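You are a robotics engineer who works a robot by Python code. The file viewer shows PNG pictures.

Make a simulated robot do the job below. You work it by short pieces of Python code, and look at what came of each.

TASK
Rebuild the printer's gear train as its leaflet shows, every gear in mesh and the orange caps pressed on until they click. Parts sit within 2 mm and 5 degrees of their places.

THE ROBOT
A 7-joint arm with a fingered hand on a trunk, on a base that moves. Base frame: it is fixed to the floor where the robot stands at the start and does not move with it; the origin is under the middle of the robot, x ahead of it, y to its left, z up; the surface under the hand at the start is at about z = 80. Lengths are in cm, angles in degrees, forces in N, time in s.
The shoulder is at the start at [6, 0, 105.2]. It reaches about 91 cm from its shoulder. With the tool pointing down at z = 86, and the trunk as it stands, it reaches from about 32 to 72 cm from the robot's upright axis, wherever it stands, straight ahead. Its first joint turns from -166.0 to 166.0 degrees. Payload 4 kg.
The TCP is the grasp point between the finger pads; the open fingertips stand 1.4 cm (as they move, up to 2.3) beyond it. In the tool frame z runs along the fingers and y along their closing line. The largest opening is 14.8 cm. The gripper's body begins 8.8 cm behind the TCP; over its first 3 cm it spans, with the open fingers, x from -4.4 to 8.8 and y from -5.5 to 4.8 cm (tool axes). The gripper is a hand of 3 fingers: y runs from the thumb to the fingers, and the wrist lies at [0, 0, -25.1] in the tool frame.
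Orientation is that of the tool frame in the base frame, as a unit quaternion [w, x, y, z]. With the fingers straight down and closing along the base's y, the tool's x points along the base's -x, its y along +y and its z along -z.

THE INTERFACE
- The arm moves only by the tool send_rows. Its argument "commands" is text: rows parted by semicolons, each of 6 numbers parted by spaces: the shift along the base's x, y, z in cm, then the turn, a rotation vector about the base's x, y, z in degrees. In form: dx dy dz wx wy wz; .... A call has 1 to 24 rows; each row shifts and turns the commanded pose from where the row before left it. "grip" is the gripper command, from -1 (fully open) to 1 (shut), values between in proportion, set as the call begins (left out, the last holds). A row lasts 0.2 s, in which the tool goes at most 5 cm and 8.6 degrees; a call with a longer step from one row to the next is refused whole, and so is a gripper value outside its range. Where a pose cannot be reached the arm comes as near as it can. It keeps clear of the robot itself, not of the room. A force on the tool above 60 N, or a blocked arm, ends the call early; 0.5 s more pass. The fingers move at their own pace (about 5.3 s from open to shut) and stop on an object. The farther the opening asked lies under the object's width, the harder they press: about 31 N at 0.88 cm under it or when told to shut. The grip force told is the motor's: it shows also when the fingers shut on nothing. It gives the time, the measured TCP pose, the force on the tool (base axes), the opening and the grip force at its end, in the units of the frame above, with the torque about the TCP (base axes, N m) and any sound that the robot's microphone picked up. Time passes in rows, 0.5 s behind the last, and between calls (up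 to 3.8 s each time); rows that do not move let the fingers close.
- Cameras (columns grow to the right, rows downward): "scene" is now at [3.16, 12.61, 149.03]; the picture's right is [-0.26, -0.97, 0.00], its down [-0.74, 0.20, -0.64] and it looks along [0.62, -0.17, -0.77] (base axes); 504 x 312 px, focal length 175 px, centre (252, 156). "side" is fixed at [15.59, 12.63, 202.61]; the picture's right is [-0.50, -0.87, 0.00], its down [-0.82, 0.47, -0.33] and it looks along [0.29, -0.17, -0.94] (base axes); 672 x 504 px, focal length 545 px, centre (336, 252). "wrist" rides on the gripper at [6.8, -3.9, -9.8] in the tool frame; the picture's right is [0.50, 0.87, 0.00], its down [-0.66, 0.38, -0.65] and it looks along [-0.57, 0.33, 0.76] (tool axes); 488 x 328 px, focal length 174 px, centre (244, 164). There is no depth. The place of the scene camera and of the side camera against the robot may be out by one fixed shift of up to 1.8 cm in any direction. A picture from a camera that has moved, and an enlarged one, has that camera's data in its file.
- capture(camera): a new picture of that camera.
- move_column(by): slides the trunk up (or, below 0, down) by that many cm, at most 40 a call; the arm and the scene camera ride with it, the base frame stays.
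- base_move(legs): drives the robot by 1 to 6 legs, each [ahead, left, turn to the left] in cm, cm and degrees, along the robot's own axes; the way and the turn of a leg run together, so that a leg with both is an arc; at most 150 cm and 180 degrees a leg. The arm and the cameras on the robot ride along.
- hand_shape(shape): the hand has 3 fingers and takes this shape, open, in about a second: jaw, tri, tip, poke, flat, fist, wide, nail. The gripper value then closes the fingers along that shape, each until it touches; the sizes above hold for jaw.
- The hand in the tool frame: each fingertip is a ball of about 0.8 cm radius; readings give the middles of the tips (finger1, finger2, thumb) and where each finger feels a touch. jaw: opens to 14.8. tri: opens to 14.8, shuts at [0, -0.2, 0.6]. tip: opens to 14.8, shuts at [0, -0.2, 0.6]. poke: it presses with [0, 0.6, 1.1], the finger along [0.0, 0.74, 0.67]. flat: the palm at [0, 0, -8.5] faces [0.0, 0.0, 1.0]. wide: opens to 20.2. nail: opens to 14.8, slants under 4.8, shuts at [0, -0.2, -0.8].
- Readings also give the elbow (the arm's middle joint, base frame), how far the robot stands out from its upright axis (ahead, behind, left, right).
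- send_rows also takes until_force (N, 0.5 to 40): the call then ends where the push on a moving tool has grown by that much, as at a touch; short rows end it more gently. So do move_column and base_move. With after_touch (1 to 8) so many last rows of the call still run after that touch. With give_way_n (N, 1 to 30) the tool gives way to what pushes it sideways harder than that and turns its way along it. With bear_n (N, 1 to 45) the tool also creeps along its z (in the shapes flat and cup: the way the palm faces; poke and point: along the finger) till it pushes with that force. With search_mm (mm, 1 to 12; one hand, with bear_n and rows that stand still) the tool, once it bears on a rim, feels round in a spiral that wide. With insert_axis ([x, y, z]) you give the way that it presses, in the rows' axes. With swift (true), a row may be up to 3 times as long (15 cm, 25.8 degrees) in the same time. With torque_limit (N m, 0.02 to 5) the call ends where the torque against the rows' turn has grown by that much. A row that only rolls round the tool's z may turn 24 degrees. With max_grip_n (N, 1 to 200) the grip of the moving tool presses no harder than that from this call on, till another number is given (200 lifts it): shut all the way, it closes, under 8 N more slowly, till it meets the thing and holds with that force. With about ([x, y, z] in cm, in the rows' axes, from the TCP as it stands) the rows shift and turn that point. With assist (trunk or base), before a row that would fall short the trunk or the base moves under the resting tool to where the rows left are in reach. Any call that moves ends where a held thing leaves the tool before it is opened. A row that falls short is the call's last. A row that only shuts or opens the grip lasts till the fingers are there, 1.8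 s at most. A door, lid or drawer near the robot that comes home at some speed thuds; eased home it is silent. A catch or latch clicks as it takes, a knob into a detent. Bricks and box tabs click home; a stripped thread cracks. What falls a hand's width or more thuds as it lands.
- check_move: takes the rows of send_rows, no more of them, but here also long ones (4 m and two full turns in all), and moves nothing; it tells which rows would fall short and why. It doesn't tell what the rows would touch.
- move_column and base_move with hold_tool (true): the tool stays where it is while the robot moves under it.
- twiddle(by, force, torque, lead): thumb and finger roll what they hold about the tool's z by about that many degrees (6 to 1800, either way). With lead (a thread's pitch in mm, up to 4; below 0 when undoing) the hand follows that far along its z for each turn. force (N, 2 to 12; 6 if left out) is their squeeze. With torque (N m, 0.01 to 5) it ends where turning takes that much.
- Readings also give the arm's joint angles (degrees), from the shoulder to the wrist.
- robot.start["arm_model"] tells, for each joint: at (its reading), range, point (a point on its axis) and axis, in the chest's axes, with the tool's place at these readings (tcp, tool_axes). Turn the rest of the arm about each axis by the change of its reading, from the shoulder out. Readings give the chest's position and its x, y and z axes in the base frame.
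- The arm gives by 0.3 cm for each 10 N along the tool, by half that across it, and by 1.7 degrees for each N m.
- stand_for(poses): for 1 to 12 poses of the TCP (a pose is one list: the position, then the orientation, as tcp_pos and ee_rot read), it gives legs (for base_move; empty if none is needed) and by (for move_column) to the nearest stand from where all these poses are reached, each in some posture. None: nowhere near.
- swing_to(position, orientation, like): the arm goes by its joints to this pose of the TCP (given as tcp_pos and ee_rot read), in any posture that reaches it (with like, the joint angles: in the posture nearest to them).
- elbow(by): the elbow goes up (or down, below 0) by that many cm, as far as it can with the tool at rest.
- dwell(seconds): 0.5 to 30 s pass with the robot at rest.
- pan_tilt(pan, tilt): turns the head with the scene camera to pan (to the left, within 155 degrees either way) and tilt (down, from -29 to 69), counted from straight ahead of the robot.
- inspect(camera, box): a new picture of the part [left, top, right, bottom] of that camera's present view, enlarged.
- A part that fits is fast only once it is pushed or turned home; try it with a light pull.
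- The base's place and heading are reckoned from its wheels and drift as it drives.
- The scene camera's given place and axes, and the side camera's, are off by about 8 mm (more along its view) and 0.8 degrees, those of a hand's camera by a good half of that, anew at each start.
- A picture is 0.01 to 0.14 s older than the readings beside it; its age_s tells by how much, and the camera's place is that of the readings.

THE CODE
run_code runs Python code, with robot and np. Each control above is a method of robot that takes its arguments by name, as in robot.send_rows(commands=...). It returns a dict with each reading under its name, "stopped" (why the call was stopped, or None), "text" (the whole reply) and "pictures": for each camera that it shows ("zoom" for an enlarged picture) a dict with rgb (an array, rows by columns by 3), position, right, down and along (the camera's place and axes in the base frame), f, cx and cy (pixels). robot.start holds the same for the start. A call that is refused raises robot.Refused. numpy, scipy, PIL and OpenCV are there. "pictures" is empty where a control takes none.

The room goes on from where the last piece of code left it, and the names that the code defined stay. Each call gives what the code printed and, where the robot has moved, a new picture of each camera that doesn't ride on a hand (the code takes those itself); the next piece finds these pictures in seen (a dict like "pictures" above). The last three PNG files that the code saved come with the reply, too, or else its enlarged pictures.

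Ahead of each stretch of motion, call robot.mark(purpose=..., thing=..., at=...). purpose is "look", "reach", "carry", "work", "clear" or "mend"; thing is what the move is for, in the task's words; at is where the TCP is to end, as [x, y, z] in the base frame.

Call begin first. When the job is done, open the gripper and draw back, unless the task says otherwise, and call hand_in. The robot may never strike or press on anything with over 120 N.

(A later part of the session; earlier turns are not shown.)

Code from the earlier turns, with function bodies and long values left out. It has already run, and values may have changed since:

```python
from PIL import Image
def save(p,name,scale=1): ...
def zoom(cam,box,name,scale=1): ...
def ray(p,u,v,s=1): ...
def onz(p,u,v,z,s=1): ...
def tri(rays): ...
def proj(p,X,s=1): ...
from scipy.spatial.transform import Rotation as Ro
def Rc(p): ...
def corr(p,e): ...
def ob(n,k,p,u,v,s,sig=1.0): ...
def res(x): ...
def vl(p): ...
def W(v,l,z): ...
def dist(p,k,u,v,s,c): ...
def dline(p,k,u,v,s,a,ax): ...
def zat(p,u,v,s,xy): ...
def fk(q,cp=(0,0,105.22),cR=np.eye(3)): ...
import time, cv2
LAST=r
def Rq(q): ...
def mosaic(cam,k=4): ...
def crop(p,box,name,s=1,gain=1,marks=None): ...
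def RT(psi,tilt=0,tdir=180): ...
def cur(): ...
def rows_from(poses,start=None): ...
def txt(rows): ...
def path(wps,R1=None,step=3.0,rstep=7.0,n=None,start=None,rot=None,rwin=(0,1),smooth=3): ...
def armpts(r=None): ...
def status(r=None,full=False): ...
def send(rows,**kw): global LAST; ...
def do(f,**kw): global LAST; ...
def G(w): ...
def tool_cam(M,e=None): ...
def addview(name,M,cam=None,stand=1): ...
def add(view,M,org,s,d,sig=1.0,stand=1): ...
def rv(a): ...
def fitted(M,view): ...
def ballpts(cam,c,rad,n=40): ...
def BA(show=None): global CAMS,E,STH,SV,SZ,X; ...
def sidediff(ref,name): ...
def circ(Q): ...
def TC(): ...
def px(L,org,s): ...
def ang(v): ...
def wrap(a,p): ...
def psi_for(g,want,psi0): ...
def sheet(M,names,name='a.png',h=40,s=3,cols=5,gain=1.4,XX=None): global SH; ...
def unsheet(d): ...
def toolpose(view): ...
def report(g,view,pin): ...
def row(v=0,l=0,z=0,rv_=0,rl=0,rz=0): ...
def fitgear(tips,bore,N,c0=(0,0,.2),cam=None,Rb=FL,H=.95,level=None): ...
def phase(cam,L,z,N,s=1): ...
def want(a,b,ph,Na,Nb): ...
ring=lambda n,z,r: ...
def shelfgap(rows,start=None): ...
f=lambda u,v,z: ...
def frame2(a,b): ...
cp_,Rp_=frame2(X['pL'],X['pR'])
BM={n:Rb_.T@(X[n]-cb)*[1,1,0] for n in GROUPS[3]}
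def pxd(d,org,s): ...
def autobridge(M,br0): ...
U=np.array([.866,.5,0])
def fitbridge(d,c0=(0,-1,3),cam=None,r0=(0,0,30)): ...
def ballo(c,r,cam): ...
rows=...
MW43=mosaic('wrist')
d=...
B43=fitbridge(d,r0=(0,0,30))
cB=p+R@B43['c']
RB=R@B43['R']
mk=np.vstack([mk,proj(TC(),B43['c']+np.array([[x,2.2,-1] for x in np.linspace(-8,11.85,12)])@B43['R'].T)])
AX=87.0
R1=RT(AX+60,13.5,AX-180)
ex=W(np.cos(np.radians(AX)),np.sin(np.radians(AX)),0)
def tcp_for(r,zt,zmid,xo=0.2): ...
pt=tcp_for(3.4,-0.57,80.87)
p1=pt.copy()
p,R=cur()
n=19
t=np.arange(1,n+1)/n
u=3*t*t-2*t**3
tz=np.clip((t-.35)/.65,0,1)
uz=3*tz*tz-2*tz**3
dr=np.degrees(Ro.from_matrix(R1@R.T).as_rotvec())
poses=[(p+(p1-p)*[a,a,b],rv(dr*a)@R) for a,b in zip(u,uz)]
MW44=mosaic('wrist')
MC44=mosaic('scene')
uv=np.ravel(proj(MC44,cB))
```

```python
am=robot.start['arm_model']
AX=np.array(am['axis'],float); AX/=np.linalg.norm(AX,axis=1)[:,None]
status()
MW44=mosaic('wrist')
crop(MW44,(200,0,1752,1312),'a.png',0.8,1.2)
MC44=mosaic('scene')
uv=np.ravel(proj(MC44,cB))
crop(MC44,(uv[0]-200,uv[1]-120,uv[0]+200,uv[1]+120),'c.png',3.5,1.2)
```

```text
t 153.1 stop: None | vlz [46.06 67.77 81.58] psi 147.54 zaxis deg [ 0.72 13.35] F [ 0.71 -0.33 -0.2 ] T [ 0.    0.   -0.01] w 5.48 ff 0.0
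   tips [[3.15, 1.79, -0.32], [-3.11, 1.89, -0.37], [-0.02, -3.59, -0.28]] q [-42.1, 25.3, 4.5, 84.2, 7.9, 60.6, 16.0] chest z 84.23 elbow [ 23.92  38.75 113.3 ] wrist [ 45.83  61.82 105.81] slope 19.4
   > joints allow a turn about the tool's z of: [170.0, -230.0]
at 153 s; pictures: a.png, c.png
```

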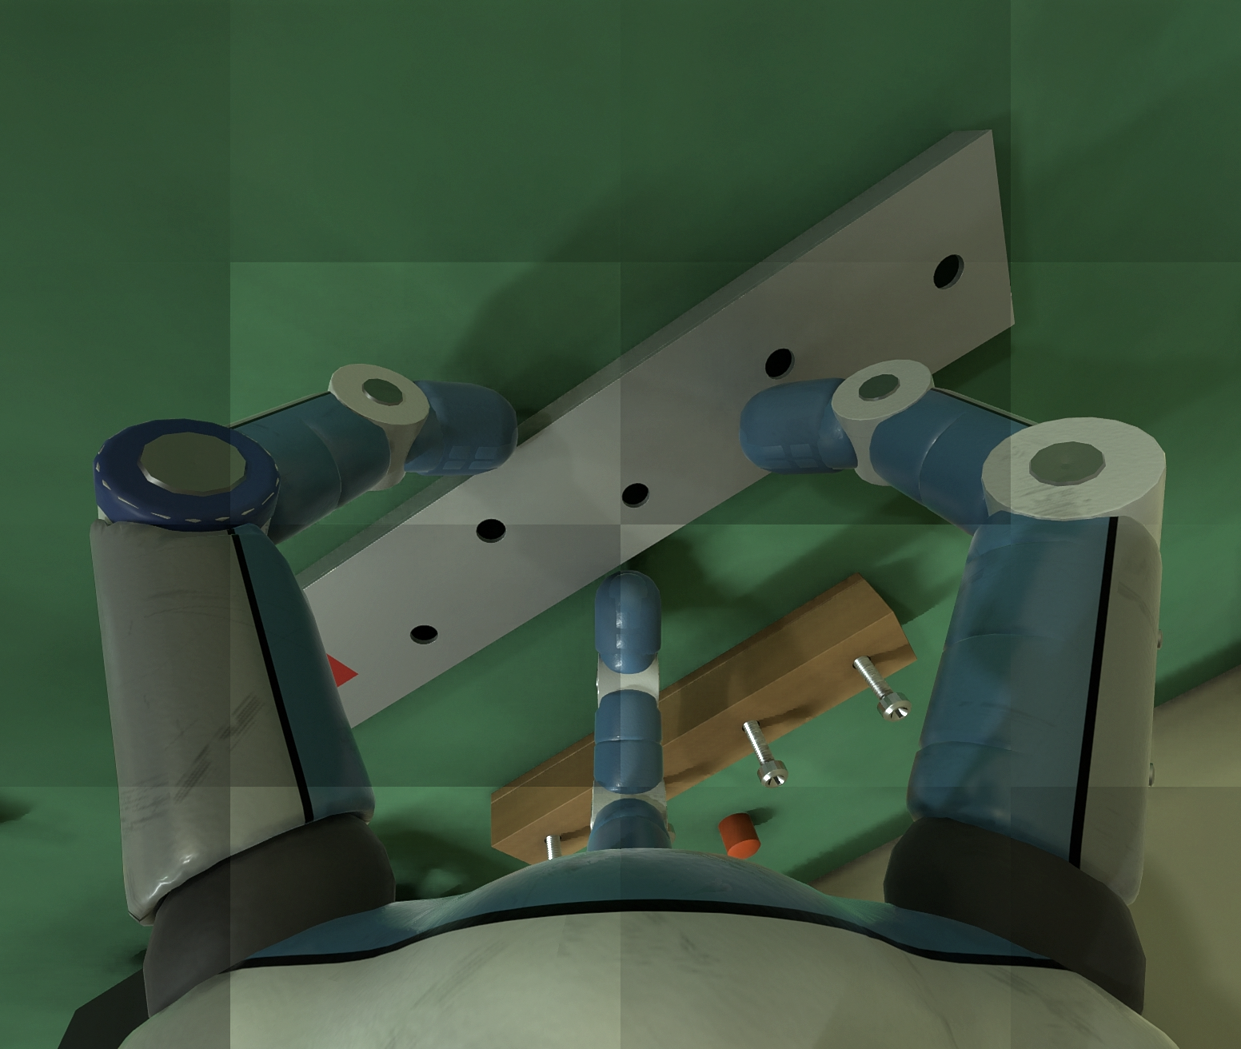

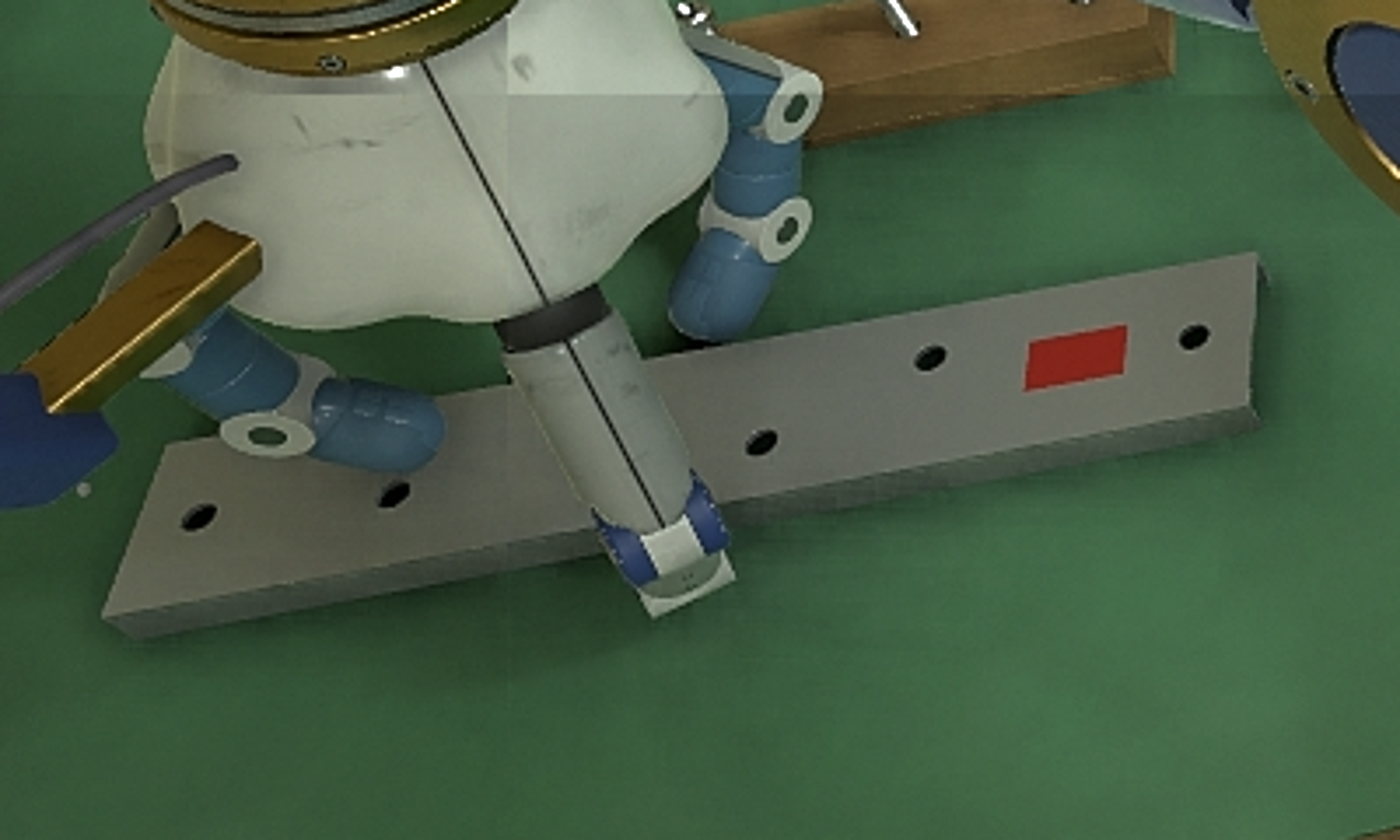

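```python
BM['b4']=np.array([11.9,2.2,0]); BM['b1']=np.array([11.9,-2.2,0])
d=pxd(dict(hR=(948.7,271.3),hB=(780,363.5),hY=(635.5,495.5),hK=(490.7,531),hW=(424,634.5),b1=(1014.5,323.5),b4=(992,129.5),l1=(358,674)),(200,0),0.8)
B44=fitbridge(d,r0=(0,0,30))
p,R=cur()
cB=p+R@B44['c']; RB=R@B44['R']
print('centre',vl(cB)); print(np.round(np.array([vl(RB[:,k]) for k in range(3)]),4).tolist())
# knuckle of the thumb: joint axis centre from the picture (cap face at x=+0.85)
cam=TC()
for nm,pt_ in dict(distal=(382.5,392),middle=(193,466)).items():
    dd=ray(cam,px(pt_,(200,0),0.8)); dd=dd[1] if isinstance(dd,tuple) else dd
    for xx in (0.8,0.95,1.1):
        q=cam['position']+dd*(xx-cam['position'][0])/dd[0]; q2=q.copy(); q2[0]=-xx
        print(nm,q,'far rim centre in bridge frame',(q2-B44['c'])@B44['R'])
```

```text
bridge in tool [-1.81 -1.06  0.02] rot [  3.81 -13.01  29.74] rms 0.41 sd [0.01 0.01 0.01 0.23 0.1  0.06]
 tips in bridge frame [[ 5.49  0.01  1.65]
 [ 0.24 -3.2   0.47]
 [ 0.22  3.09  0.34]]
centre [45.94 65.73 81.07]
[[0.0522, 0.9986, 0.0015], [-0.9986, 0.0522, 0.0055], [0.0054, -0.0018, 1.0]]
Traceback (most recent call last):
  File "code96", line 10, in <module>
    dd=ray(cam,px(pt_,(200,0),0.8)); dd=dd[1] if isinstance(dd,tuple) else dd
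TypeError: ray() missing 1 required positional argument: 'v'
at 153 s; pictures: none, as the robot has not moved
```

```python
cam=TC()
for nm,pt_ in dict(distal=(382.5,392),middle=(193,466)).items():
    dd=ray(cam,*px(pt_,(200,0),0.8)); dd=dd[1] if isinstance(dd,tuple) else dd
    for xx in (0.8,0.95,1.1):
        q=cam['position']+dd*(xx-cam['position'][0])/dd[0]; q2=q.copy(); q2[0]=-xx; q3=q.copy(); q3[0]=0
        print(nm,q,'far rim centre',(q2-B44['c'])@B44['R'],'centre',(q3-B44['c'])@B44['R'])
print('tool z in bridge',np.degrees(np.array([0,0,1.])@B44['R']))
nom=np.array([[-3.6*.866,1.8,-.33],[0,-3.6,-.33]]); print((nom-B44['c'])@B44['R'])
```

```text
distal [ 0.8  -5.38 -1.55] far rim centre [-1.59  4.25  1.2 ] centre [-0.92  4.65  1.36]
distal [ 0.95 -5.34 -1.76] far rim centre [-1.76  4.15  1.39] centre [-0.95  4.63  1.58]
distal [ 1.1  -5.31 -1.98] far rim centre [-1.92  4.05  1.57] centre [-0.99  4.6   1.79]
middle [ 0.8  -6.68 -4.71] far rim centre [-2.96  5.4   4.12] centre [-2.29  5.8   4.28]
middle [ 0.95 -6.62 -4.85] far rim centre [-3.09  5.27  4.24] centre [-2.29  5.75  4.43]
middle [ 1.1  -6.55 -4.99] far rim centre [-3.22  5.14  4.35] centre [-2.29  5.69  4.57]
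tool z in bridge [ 13.28  -0.32 -55.73]
[[ 0.2  -3.13  0.42]
 [ 0.22  3.11  0.39]]
at 153 s; pictures: none, as the robot has not moved
```

```python
send([row(z=-.25),row(z=-.2),row(z=-.12)],until_force=4)
send([row(z=-.28)],grip=G(5.2),max_grip_n=4)
send([row(z=-.28),row(),row()],grip=G(4.8),max_grip_n=4)
print(LAST['touch'])
MW45=mosaic('wrist')
crop(MW45,(200,0,1752,1312),'a.png',0.8,1.2)
```

```text
t 154.2 stop: None | vlz [46.02 67.69 81.07] psi 147.54 zaxis deg [ 0.72 13.35] F [ 0.21 -0.45 -0.2 ] T [-0.05 -0.02  0.04] w 5.48 ff 0.1
   tips [[3.15, 1.79, -0.32], [-3.11, 1.89, -0.37], [-0.02, -3.59, -0.28]] q [-42.0, 25.4, 4.6, 84.9, 8.0, 59.7, 15.9] chest z 84.23 elbow [ 24.35  38.75 113.4 ] wrist [ 45.8   61.77 105.34] slope 20.2
   > joints allow a turn about the tool's z of: [170.0, -230.0]
t 154.9 stop: None | vlz [46.08 67.77 80.97] psi 147.60 zaxis deg [ 0.78 13.2 ] F [-0.32 -0.49  1.6 ] T [-0.02 -0.08 -0.03] w 5.47 ff 3.9
   tips [[2.74, 1.62, -0.33], [-2.85, 1.63, -0.52], [0.01, -3.26, -0.57]] q [-42.1, 25.5, 4.5, 85.2, 7.9, 59.3, 15.9] chest z 84.23 elbow [ 24.14  38.99 113.  ] wrist [ 45.78  61.77 105.09] slope 20.6
   > touch: [-, [-2.71, 1.26, 0.09], [-0.18, -2.69, -0.58]]
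   > joints allow a turn about the tool's z of: [170.0, -230.0]
t 156.0 stop: None | vlz [46.1  67.58 80.53] psi 147.60 zaxis deg [ 0.78 13.2 ] F [0.63 0.08 1.5 ] T [-0.01 -0.04  0.03] w 4.83 ff 1.0
   tips [[2.5, 1.31, -0.84], [-2.77, 1.8, -0.65], [0.04, -3.25, -0.78]] q [-42.1, 25.6, 4.6, 85.6, 7.9, 58.8, 15.8] chest z 84.22 elbow [ 24.14  38.99 113.  ] wrist [ 45.72  61.82 104.78] slope 21.1
   > mean force: [0.95, -1.27, 4.06]
   > touch: [-, [-2.49, 1.22, -0.44], [-0.41, -2.64, -0.56]]
   > joints allow a turn about the tool's z of: [170.0, -230.0]
[None, [-2.49, 1.22, -0.44], [-0.41, -2.64, -0.56]]
at 156 s; pictures: scene, side, a.png
```

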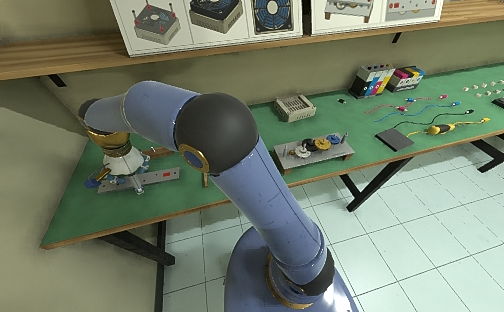

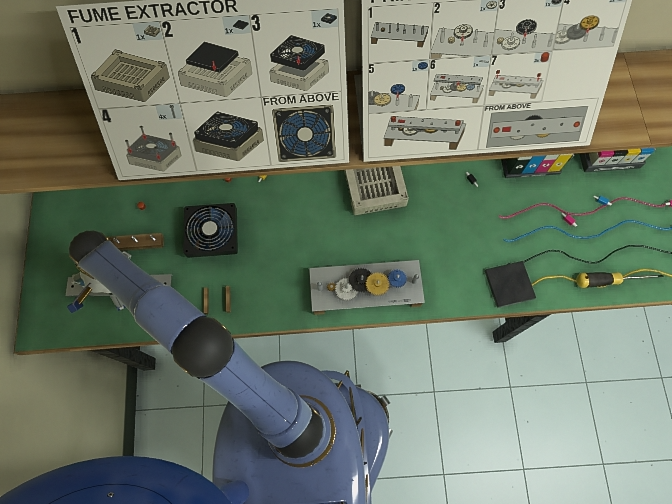

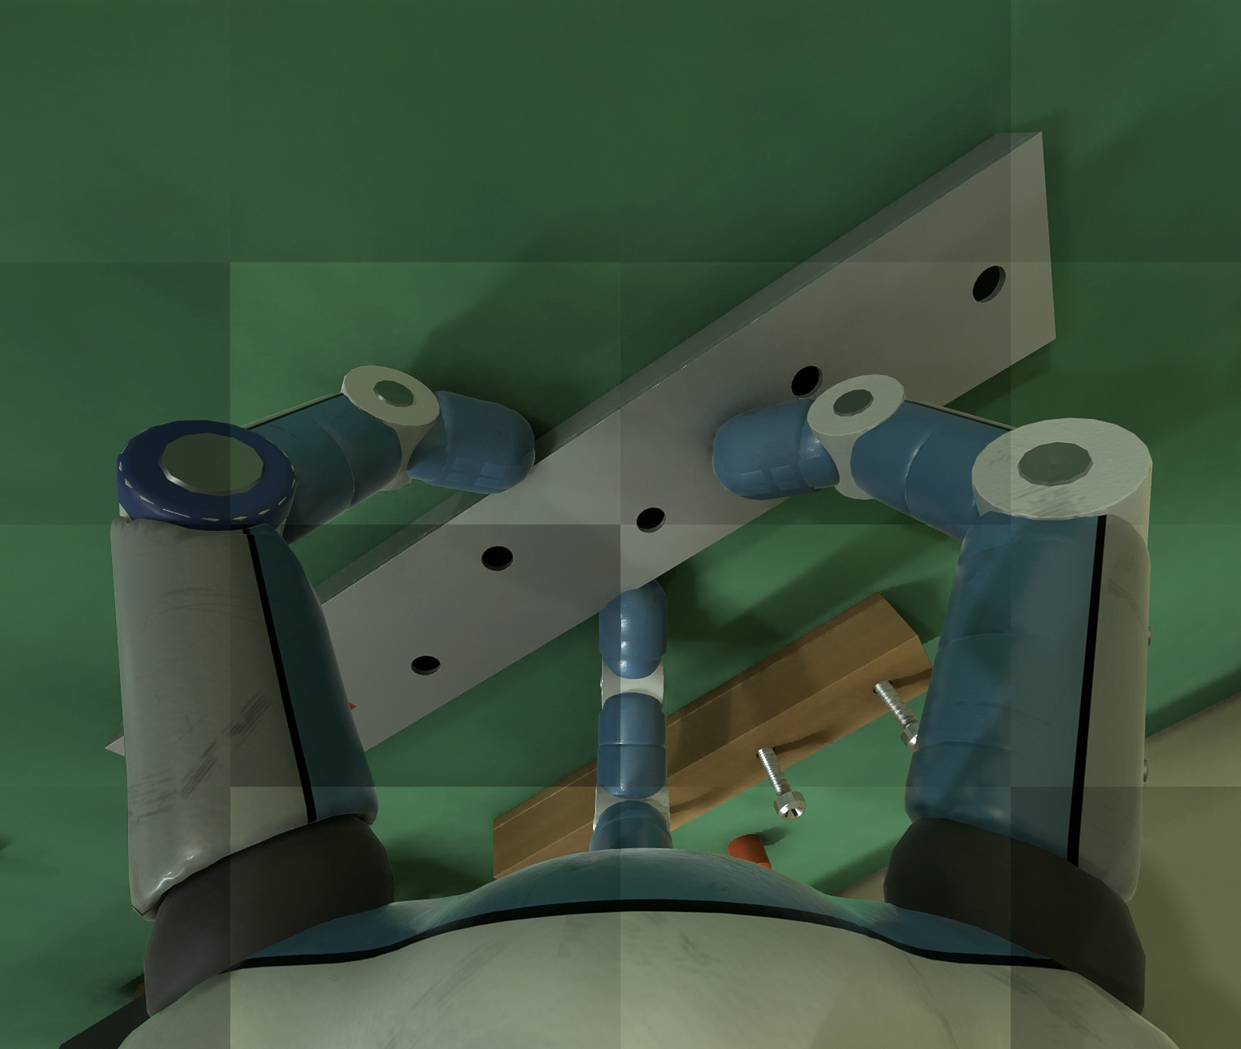

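```python
d=pxd(dict(hR=(989,284),hB=(807,382),hY=(650.7,520),hK=(497.3,558.5),hW=(426,665),b1=(1055.5,338),b4=(1042,131.5),l1=(356,706),b3=(105,748)),(200,0),0.8)
B45=fitbridge(d,r0=(0,0,30))
p,R=cur()
cB=p+R@B45['c']; RB=R@B45['R']
print('centre',vl(cB)); print(np.round(np.array([vl(RB[:,k]) for k in range(3)]),4).tolist())
def touchB(B): return (np.array([t for t in LAST['touch'] if t is not None])-B['c'])@B['R']
print(touchB(B45))
mk=np.vstack([ballo(t,0.8,TC()) for t in LAST['fingertips']]+[proj(TC(),np.array(LAST['fingertips']))])
crop(MW45,(700,430,1250,880),'a.png',2.5,1.5,marks=mk)
```

```text
bridge in tool [-1.59 -0.81 -1.  ] rot [  3.85 -12.89  29.76] rms 0.33 sd [0.01 0.   0.01 0.18 0.08 0.03]
 tips in bridge frame [[ 4.51  0.21  0.9 ]
 [ 0.35 -2.85 -0.26]
 [ 0.24  2.93 -0.19]]
centre [46.09 65.61 81.09]
[[0.0511, 0.9987, 0.0008], [-0.9987, 0.0511, 0.0051], [0.0051, -0.001, 1.0]]
[[ 0.35 -2.21 -0.48]
 [ 0.21  2.18 -0.42]]
at 156 s; pictures: a.png
```

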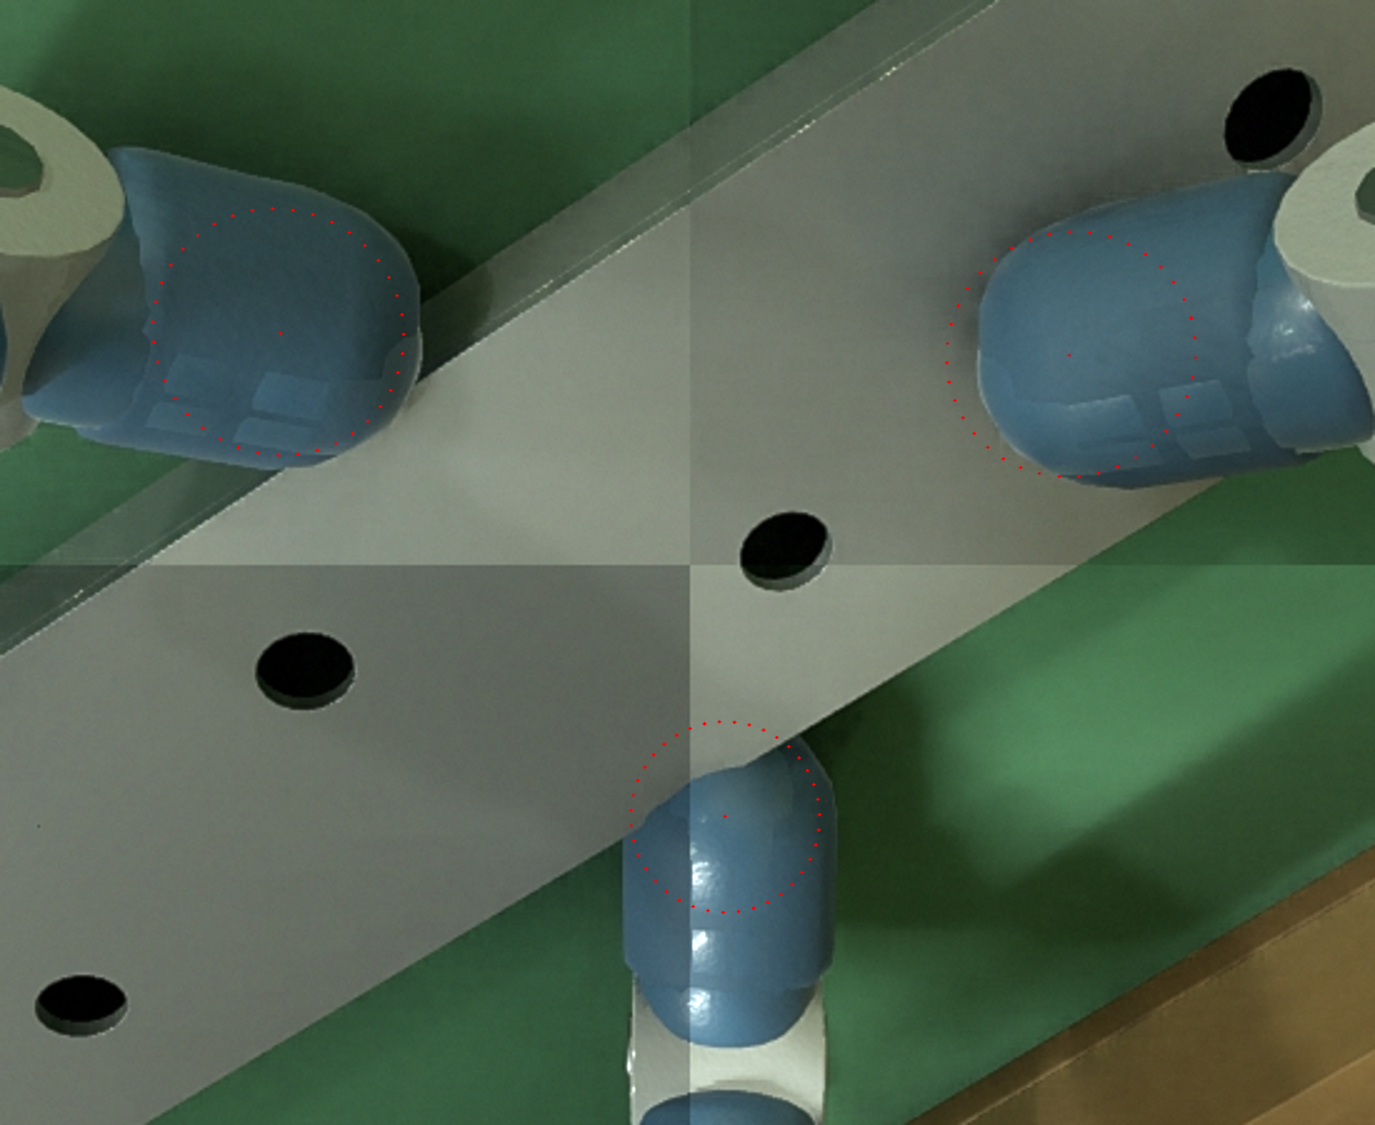

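```python
send([row(z=-.12),row(z=-.08),row(),row(),row()],grip=G(4.2),max_grip_n=11)
MW46=mosaic('wrist')
crop(MW46,(200,0,1752,1312),'a.png',0.8,1.2)
```

```text
t 157.1 stop: None | vlz [45.97 67.52 80.46] psi 147.37 zaxis deg [ 0.7  13.24] F [ 0.46 -1.66  5.  ] T [-0.08 -0.03 -0.12] w 4.56 ff 11.3
   tips [[1.78, 1.0, -1.13], [-2.74, 1.79, -0.91], [-0.08, -3.03, -0.87]] q [-42.1, 25.6, 4.5, 85.8, 7.9, 58.6, 16.0] chest z 84.23 elbow [ 24.14  38.99 113.  ] wrist [ 45.72  61.73 104.69] slope 21.3
   > mean force: [-0.06, -0.66, 4.84]
   > touch: [-, [-2.71, 1.22, -0.31], [-0.35, -2.64, -0.24]]
   > joints allow a turn about the tool's z of: [170.0, -230.0]
at 157 s; pictures: scene, side, a.png
```

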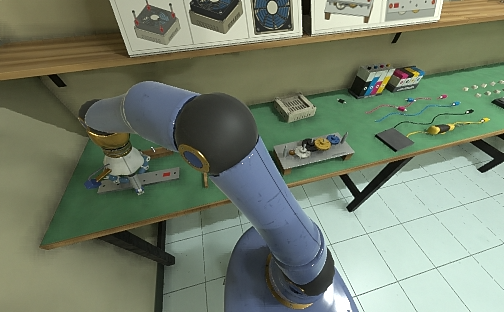

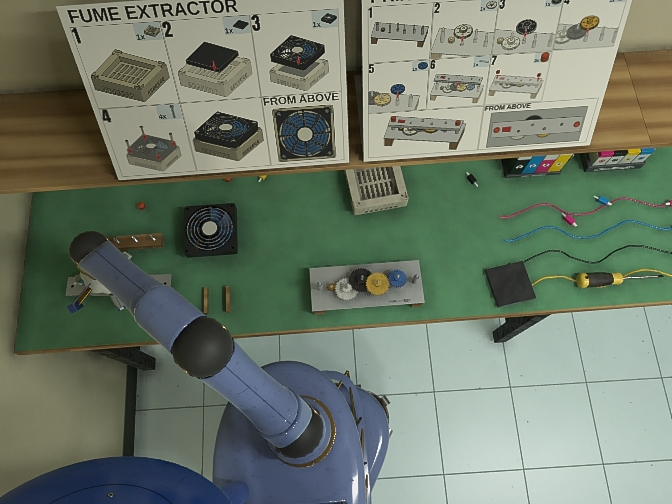

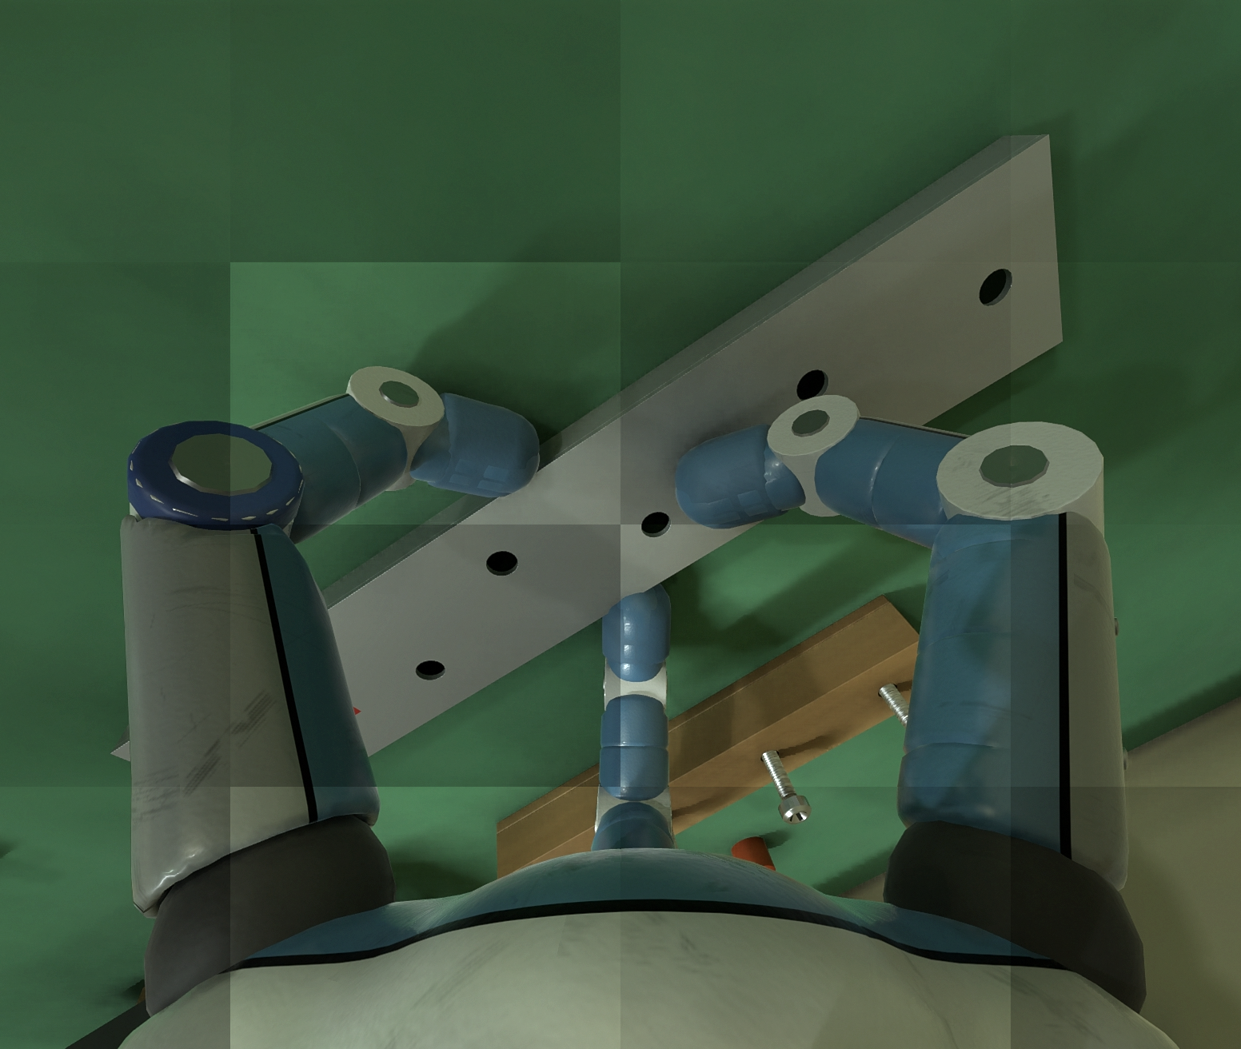

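```python
d=pxd(dict(hR=(995.5,287),hB=(812.5,385.5),hY=(655.5,524),hK=(501.7,563.3),hW=(430.3,670),b1=(1062.5,341),b4=(1049.5,135),l1=(360.5,711),b3=(110,754)),(200,0),0.8)
B46=fitbridge(d,r0=(0,0,30)); print(touchB(B46))
p,R=cur()
robot.mark(purpose='carry',thing='bridge plate',at=list(W(40.6,7.3,87.6)))
send([row(z=.15),row(z=.25),row(z=.3),row(z=.2),row(),row(),row()])
MW47=mosaic('wrist')
crop(MW47,(200,0,1752,1312),'a.png',0.8,1.2)
```

```text
bridge in tool [-1.58 -0.68 -1.1 ] rot [  3.79 -12.9   29.58] rms 0.51 sd [0.01 0.   0.01 0.17 0.08 0.03]
 tips in bridge frame [[ 3.65  0.21  0.89]
 [ 0.25 -2.72 -0.11]
 [ 0.19  2.79 -0.2 ]]
[[ 0.14 -2.21 -0.76]
 [ 0.3   2.31 -0.82]]
t 159.1 stop: None | vlz [46.07 67.64 81.16] psi 147.56 zaxis deg [ 0.65 13.49] F [ 0.53 -0.41 -1.7 ] T [0.07 0.03 0.01] w 4.56 ff 10.9
   tips [[1.78, 1.0, -1.13], [-2.69, 1.86, -0.65], [-0.03, -3.14, -0.75]] q [-42.0, 25.1, 4.7, 85.1, 8.0, 59.7, 15.9] chest z 84.23 elbow [ 24.08  38.77 113.18] wrist [ 45.66  61.72 105.49] slope 20.1
   > mean force: [-0.03, -0.14, -0.45]
   > touch: [-, [-2.52, 1.34, -0.41], [-0.38, -2.57, -0.14]]
   > joints allow a turn about the tool's z of: [170.0, -230.0]
at 159 s; pictures: scene, side, a.png
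```

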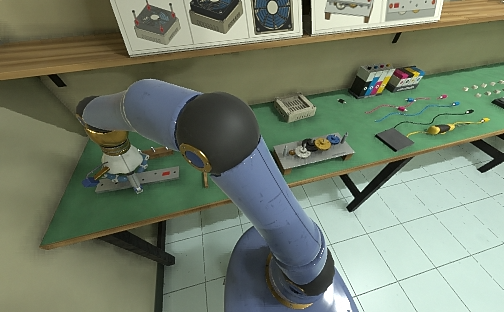

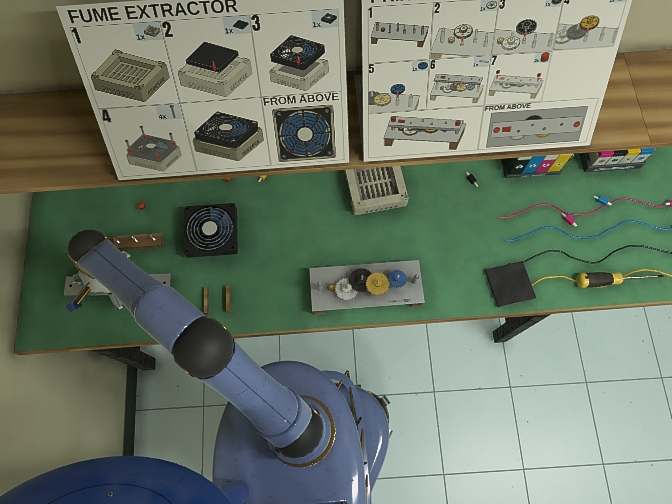

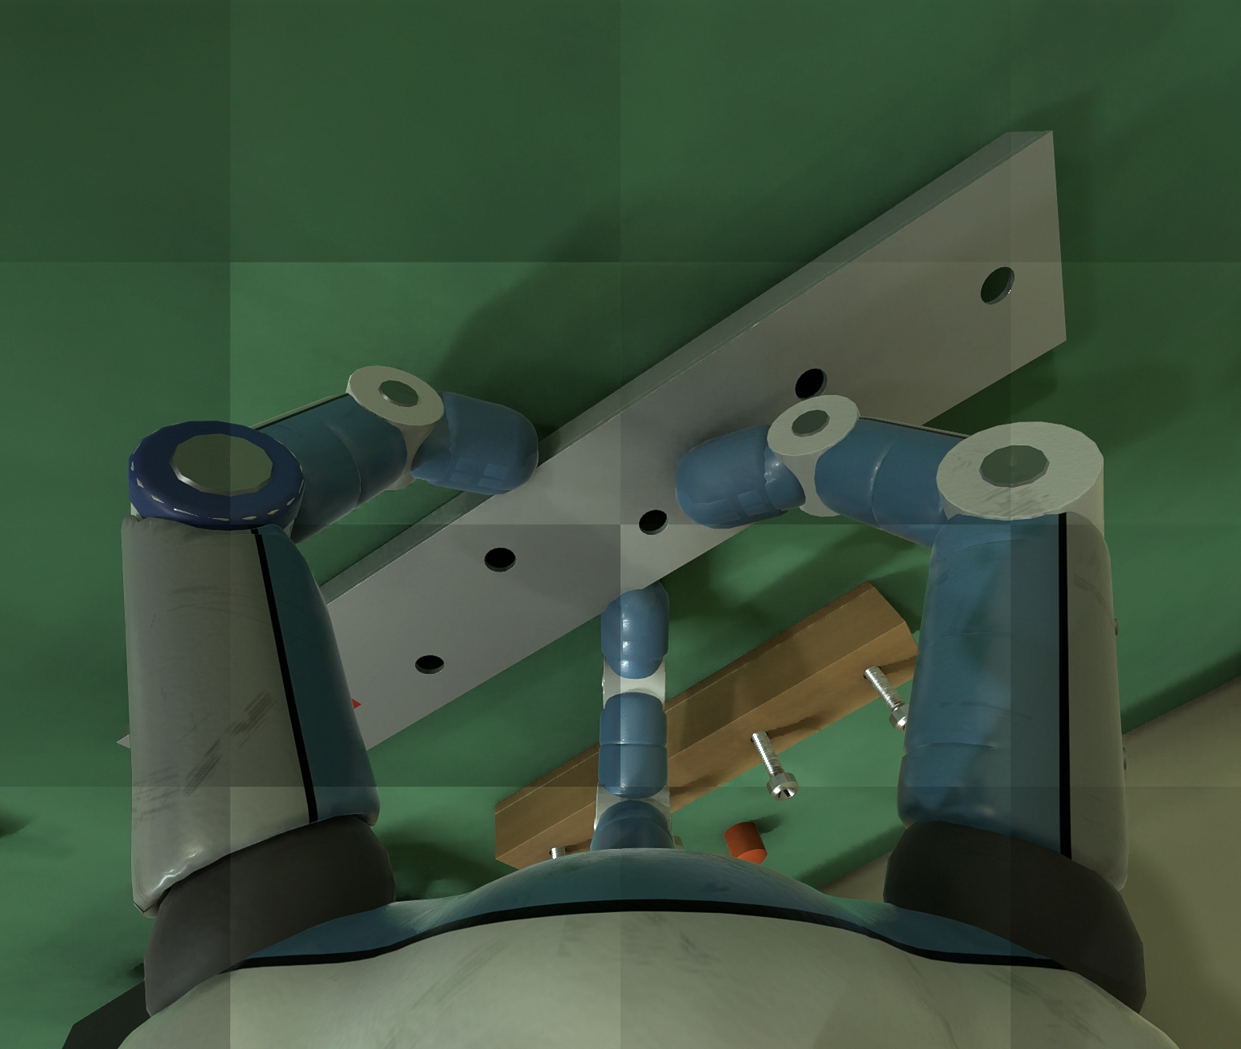

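```python
d=pxd(dict(hR=(997.5,285.3),hB=(811,384.3),hY=(653,522),hK=(500,559.5),hW=(429.5,664.3),b1=(1066.5,339.5),b4=(1053,130.5),l1=(361,704.3),b3=(117,742.5)),(200,0),0.8)
B47=fitbridge(d,r0=(0,0,30)); print(touchB(B47))
p,R=cur()
for k in ['b1','b2','b3','b4']: print(k, vl(p+R@(B47['c']+B47['R']@(BM[k]+[0,0,-1]))))
do(robot.dwell,seconds=2)
MW48=mosaic('wrist')
def track(M0,M1,d,h=28,s=40):
    g=lambda M:cv2.cvtColor(M['rgb'],cv2.COLOR_RGB2GRAY).astype(np.float32)
    a,b=g(M0),g(M1); out={}
    for k,(u,v) in d.items():
        x,y=int(round(u)),int(round(v)); T=a[y-h:y+h,x-h:x+h]; S=b[y-h-s:y+h+s,x-h-s:x+h+s]
        r=cv2.matchTemplate(S,T,cv2.TM_CCOEFF_NORMED); j,i=np.unravel_index(r.argmax(),r.shape)
        j=min(max(j,1),r.shape[0]-2); i=min(max(i,1),r.shape[1]-2)
        di=.5*(r[j,i-1]-r[j,i+1])/(r[j,i-1]-2*r[j,i]+r[j,i+1]); dj=.5*(r[j-1,i]-r[j+1,i])/(r[j-1,i]-2*r[j,i]+r[j+1,i])
        out[k]=(i+di-s,j+dj-s,r.max())
    return out
for k,v in track(MW47,MW48,d).items(): print(k,np.array(v))
```

```text
bridge in tool [-1.61 -0.74 -1.  ] rot [  3.37 -11.86  29.34] rms 0.48 sd [0.01 0.   0.01 0.17 0.08 0.03]
 tips in bridge frame [[ 3.69  0.16  0.92]
 [ 0.4  -2.79 -0.27]
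 [ 0.24  2.87 -0.22]]
[[ 0.34 -2.26 -0.52]
 [ 0.35  2.2  -0.82]]
b1 [48.86 77.5  81.01]
b2 [47.77 53.73 80.41]
b3 [43.4  53.91 80.43]
b4 [44.46 77.7  81.03]
t 161.1 stop: None | vlz [46.07 67.65 81.15] psi 147.56 zaxis deg [ 0.65 13.49] F [ 0.45  0.21 -2.7 ] T [0.05 0.01 0.01] w 4.56 ff 11.2
   tips [[1.78, 1.0, -1.13], [-2.79, 1.79, -0.7], [-0.03, -3.14, -0.75]] q [-42.0, 25.2, 4.7, 85.1, 8.0, 59.7, 15.9] chest z 84.23 elbow [ 24.08  38.77 113.18] wrist [ 45.69  61.76 105.4 ] slope 20.2
   > mean force: [0.08, -0.13, -1.84]
   > touch: [-, [-2.66, 1.22, -0.35], [-0.39, -2.57, -0.2]]
hR [-1.81  6.25  0.98]
hB [-0.44  1.67  0.95]
hY [-1.15  1.04  0.99]
hK [-1.43 -0.1   0.99]
hW [-3.23 -0.38  0.99]
b1 [-3.9   6.07  1.  ]
b4 [-1.12  8.66  0.99]
l1 [-1.18 -1.51  0.98]
b3 [-1.2  -5.13  0.83]
at 161 s; pictures: scene, side, 1171_zoom.png, 1172_zoom.png, 1173_zoom.png
```

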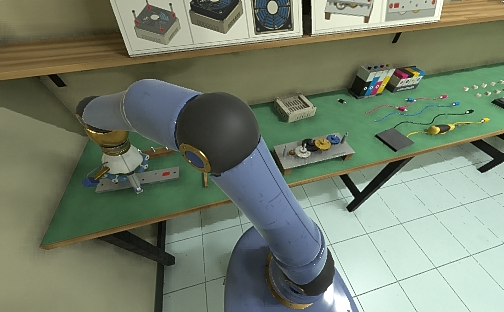

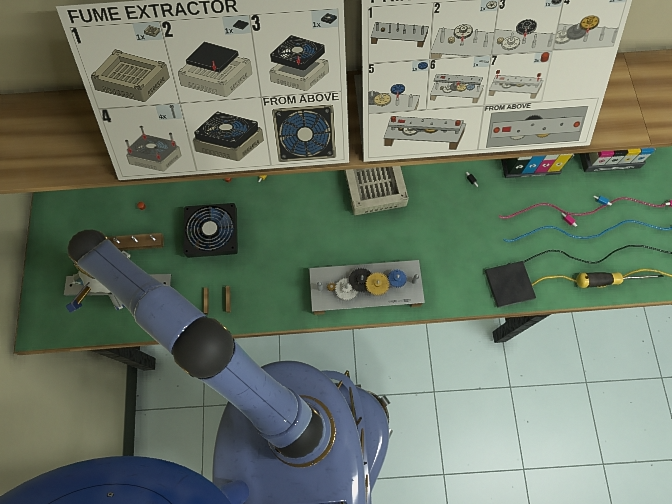

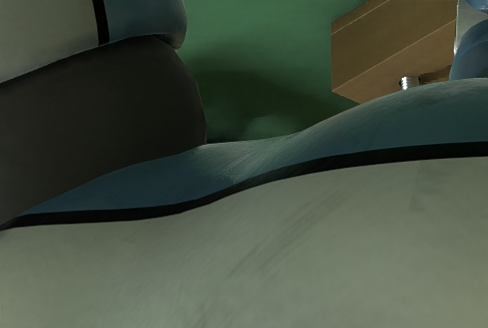

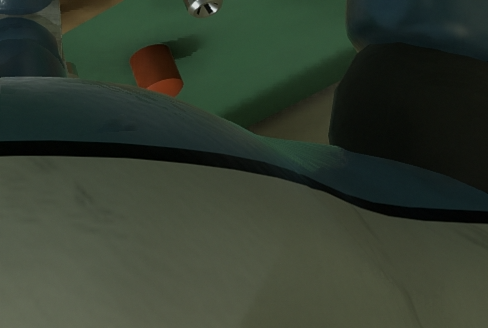

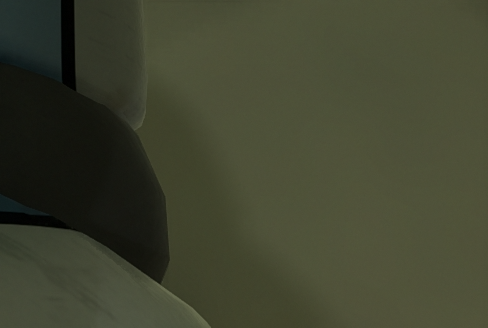

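```python
tr=track(MW47,MW48,d)
d48={k:(d[k][0]+tr[k][0],d[k][1]+tr[k][1]) for k in d if k not in('hB','b3','l1')}
B47b=fitbridge({k:d[k] for k in d48},r0=(0,0,30))
B48=fitbridge(d48,r0=(0,0,30))
print('shift in bridge frame',np.round((B48['c']-B47b['c'])@B47b['R'],3).tolist(),'rot',np.round(np.degrees(Ro.from_matrix(B47b['R'].T@B48['R']).as_rotvec()),2))
a=MW47['rgb'][100:1000,300:1600].astype(float); b=MW48['rgb'][100:1000,300:1600].astype(float)
Image.fromarray(np.clip(128+4*(b-a),0,255).astype(np.uint8)).save('a.png')
```

```text
bridge in tool [-1.61 -0.74 -1.  ] rot [  3.51 -11.74  29.34] rms 0.36 sd [0.01 0.01 0.01 0.2  0.14 0.08]
 tips in bridge frame [[ 3.7   0.16  0.93]
 [ 0.27 -2.78 -0.23]
 [ 0.25  2.87 -0.22]]
bridge in tool [-1.63 -0.76 -1.  ] rot [  3.63 -11.86  29.93] rms 0.39 sd [0.01 0.01 0.01 0.2  0.14 0.08]
 tips in bridge frame [[ 3.72  0.19  0.94]
 [ 0.33 -2.79 -0.22]
 [ 0.24  2.86 -0.23]]
shift in bridge frame [-0.025, 0.007, -0.002] rot [ 0.14  0.13 -0.58]
at 161 s; pictures: a.png
```

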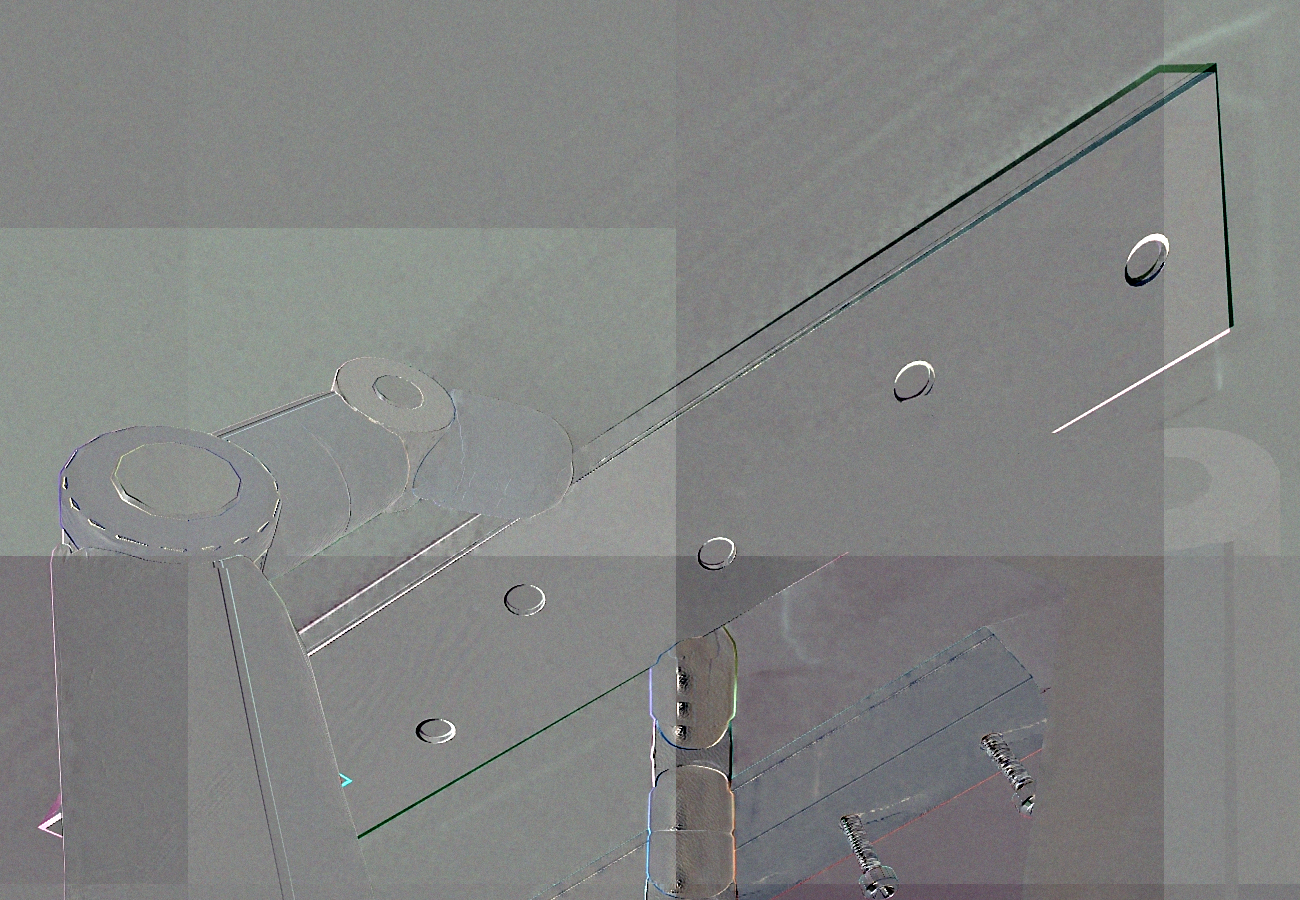

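```python
print(vl(cp_),np.array([vl(Rp_[:,k]) for k in range(3)]))
p,R=cur(); Bc=B48
c0=p+R@Bc['c']; Rb0=R@Bc['R']
cT=np.array([cp_[0],cp_[1],91.3]); Rt=Rp_@Bc['R'].T
n=24; w=np.ones(n); w[:3]=[.2,.5,.82]; w[-3:]=[.82,.5,.2]; u=np.cumsum(w)/w.sum()
w2=np.ones(n); w2[:6]=[.03,.12,.3,.55,.78,.93]; w2[-5:]=[.92,.75,.52,.3,.1]; u2=np.cumsum(w2)/w2.sum()
tz=np.clip(np.arange(1,n+1)/12,0,1); uz=0.25*tz*(2-tz)+0.75*(3*tz*tz-2*tz**3)
yaw0=np.degrees(np.arctan2(Rb0[1,0],Rb0[0,0])); yaw1=np.degrees(np.arctan2(Rp_[1,0],Rp_[0,0])); dy=(yaw1-yaw0)%360-360; print(dy)
res=np.degrees(Ro.from_matrix(Rb0.T@rv(np.array([0,0,-dy]))@Rp_).as_rotvec()); print(res)
poses=[]
for a,a2,b in zip(u,u2,uz):
    Rb=rv(np.array([0,0,dy*a]))@Rb0@rv(res*b)
    cv=vl(c0)+(vl(cT)-vl(c0))*[b,a2,b]; c=W(*cv)
    Rr=Rb@Bc['R'].T; poses.append((c-Rr@Bc['c'],Rr))
    print(vl(c),'hR end',vl(c+Rb@[11.9,0,-1]),'hL end',vl(c+Rb@[-11.9,0,-1]))
rows=rows_from(poses); print(np.abs(rows).max(0), shelfgap(rows).min())
print(robot.check_move(commands=txt(rows))['text'])
```

```text
[40.58  9.1  88.6 ] [[-0.01 -1.    0.  ]
 [ 1.   -0.01  0.  ]
 [ 0.    0.    1.  ]]
-177.1626039686804
[-0.53  1.38 -0.01]
[45.82 65.58 82.22] hR end [46.82 77.46 81.5 ] hL end [44.81 53.75 80.95]
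[45.39 65.21 82.97] hR end [47.26 76.98 82.22] hL end [43.52 53.48 81.72]
[44.87 64.28 83.87] hR end [48.13 75.74 83.1 ] hL end [41.6  52.86 82.65]
[44.27 62.58 84.9 ] hR end [49.18 73.44 84.09] hL end [39.37 51.76 83.71]
[43.64 60.17 85.99] hR end [50.09 70.19 85.15] hL end [37.2  50.18 84.83]
[43.   57.29 87.1 ] hR end [50.85 66.26 86.23] hL end [35.17 48.35 85.97]
[42.38 54.2  88.17] hR end [51.45 61.92 87.27] hL end [33.32 46.5  87.08]
[41.81 51.11 89.17] hR end [51.91 57.41 88.23] hL end [31.71 44.82 88.1 ]
[41.31 48.02 90.02] hR end [52.22 52.77 89.06] hL end [30.4  43.27 88.99]
[40.92 44.93 90.7 ] hR end [52.41 48.03 89.72] hL end [29.43 41.83 89.68]
[40.67 41.84 91.14] hR end [52.49 43.22 90.15] hL end [28.85 40.45 90.14]
[40.58 38.74 91.3 ] hR end [52.47 38.39 90.3 ] hL end [28.68 39.1  90.3 ]
[40.58 35.65 91.3 ] hR end [52.29 33.56 90.3 ] hL end [28.86 37.75 90.3 ]
[40.58 32.56 91.3 ] hR end [51.86 28.77 90.3 ] hL end [29.29 36.35 90.3 ]
[40.58 29.47 91.3 ] hR end [51.18 24.07 90.3 ] hL end [29.97 34.87 90.3 ]
[40.58 26.38 91.3 ] hR end [50.27 19.48 90.3 ] hL end [30.88 33.27 90.3 ]
[40.58 23.29 91.3 ] hR end [49.16 15.05 90.3 ] hL end [31.99 31.53 90.3 ]
[40.58 20.19 91.3 ] hR end [47.86 10.79 90.3 ] hL end [33.29 29.6  90.3 ]
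[40.58 17.1  91.3 ] hR end [46.4   6.73 90.3 ] hL end [34.75 27.48 90.3 ]
[40.58 14.26 91.3 ] hR end [44.82  3.14 90.3 ] hL end [36.33 25.38 90.3 ]
[40.58 11.94 91.3 ] hR end [43.15  0.32 90.3 ] hL end [38.   23.56 90.3 ]
[40.58 10.33 91.3 ] hR end [41.73 -1.51 90.3 ] hL end [39.42 22.18 90.3 ]
[40.58  9.41 91.3 ] hR end [40.86 -2.49 90.3 ] hL end [40.29 21.3  90.3 ]
[40.58  9.1  91.3 ] hR end [40.51 -2.8  90.3 ] hL end [40.64 21.   90.3 ]
[1.77 3.05 1.1  0.14 0.13 8.42] 7.7843039776656004
every row is in reach
fingertips at the last pose, as now bent (base frame): [[39.0, -12.6, 92.3], [37.8, -8.2, 91.1], [42.9, -10.6, 91.1]]
at 161 s; pictures: scene, side
```

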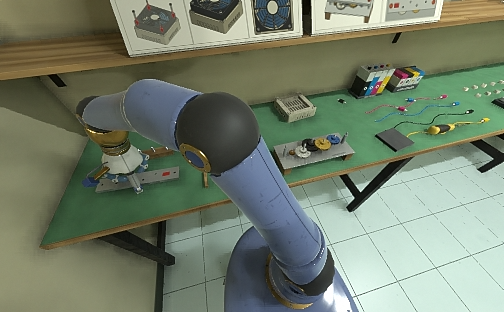

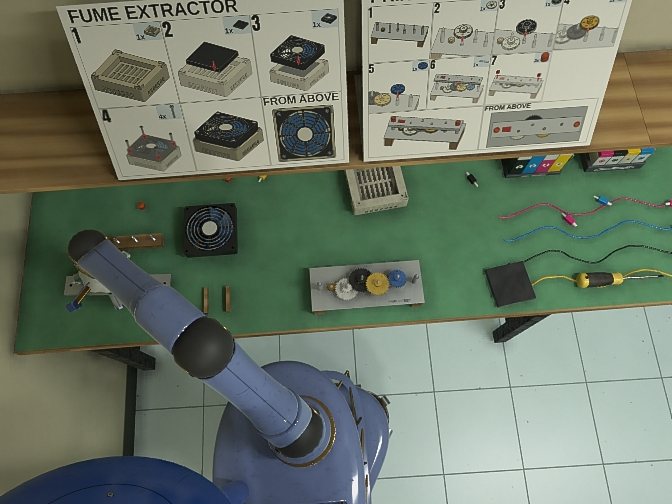

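```python
bump=0.9*np.sin(np.pi*np.clip((np.arange(1,25)-4)/20,0,1))**2
poses2=[(pp+[0,0,b],RR) for (pp,RR),b in zip(poses,bump)]
robot.mark(purpose='carry',thing='bridge plate',at=list(poses2[-1][0]-[0,0,3.5]))
send(rows_from(poses2))
MW49=mosaic('wrist')
crop(MW49,(200,0,1752,1312),'a.png',0.8,1.2)
MC49=mosaic('scene')
uv=np.ravel(proj(MC49,cp_))
crop(MC49,(uv[0]-230,uv[1]-140,uv[0]+230,uv[1]+140),'c.png',3,1.2)
```

```text
t 166.9 stop: None | vlz [40.72  7.05 90.74] psi 330.47 zaxis deg [ -0.42 -12.04] F [-0.19 -0.76 -1.5 ] T [-0.04 -0.01  0.02] w 4.56 ff 11.1
   tips [[1.78, 1.0, -1.13], [-2.8, 1.72, -0.72], [-0.03, -3.14, -0.75]] q [-7.2, -6.3, -30.2, 107.0, -15.0, 74.6, 130.8] chest z 84.2 elbow [ 10.98  24.54 118.2 ] wrist [ 40.9   12.34 115.13] slope 11.5
   > touch: [-, [-2.61, 1.27, -0.34], [-0.36, -2.61, -0.14]]
   > joints allow a turn about the tool's z of: [40.0, -350.0]
at 167 s; pictures: scene, side, a.png, c.png
```

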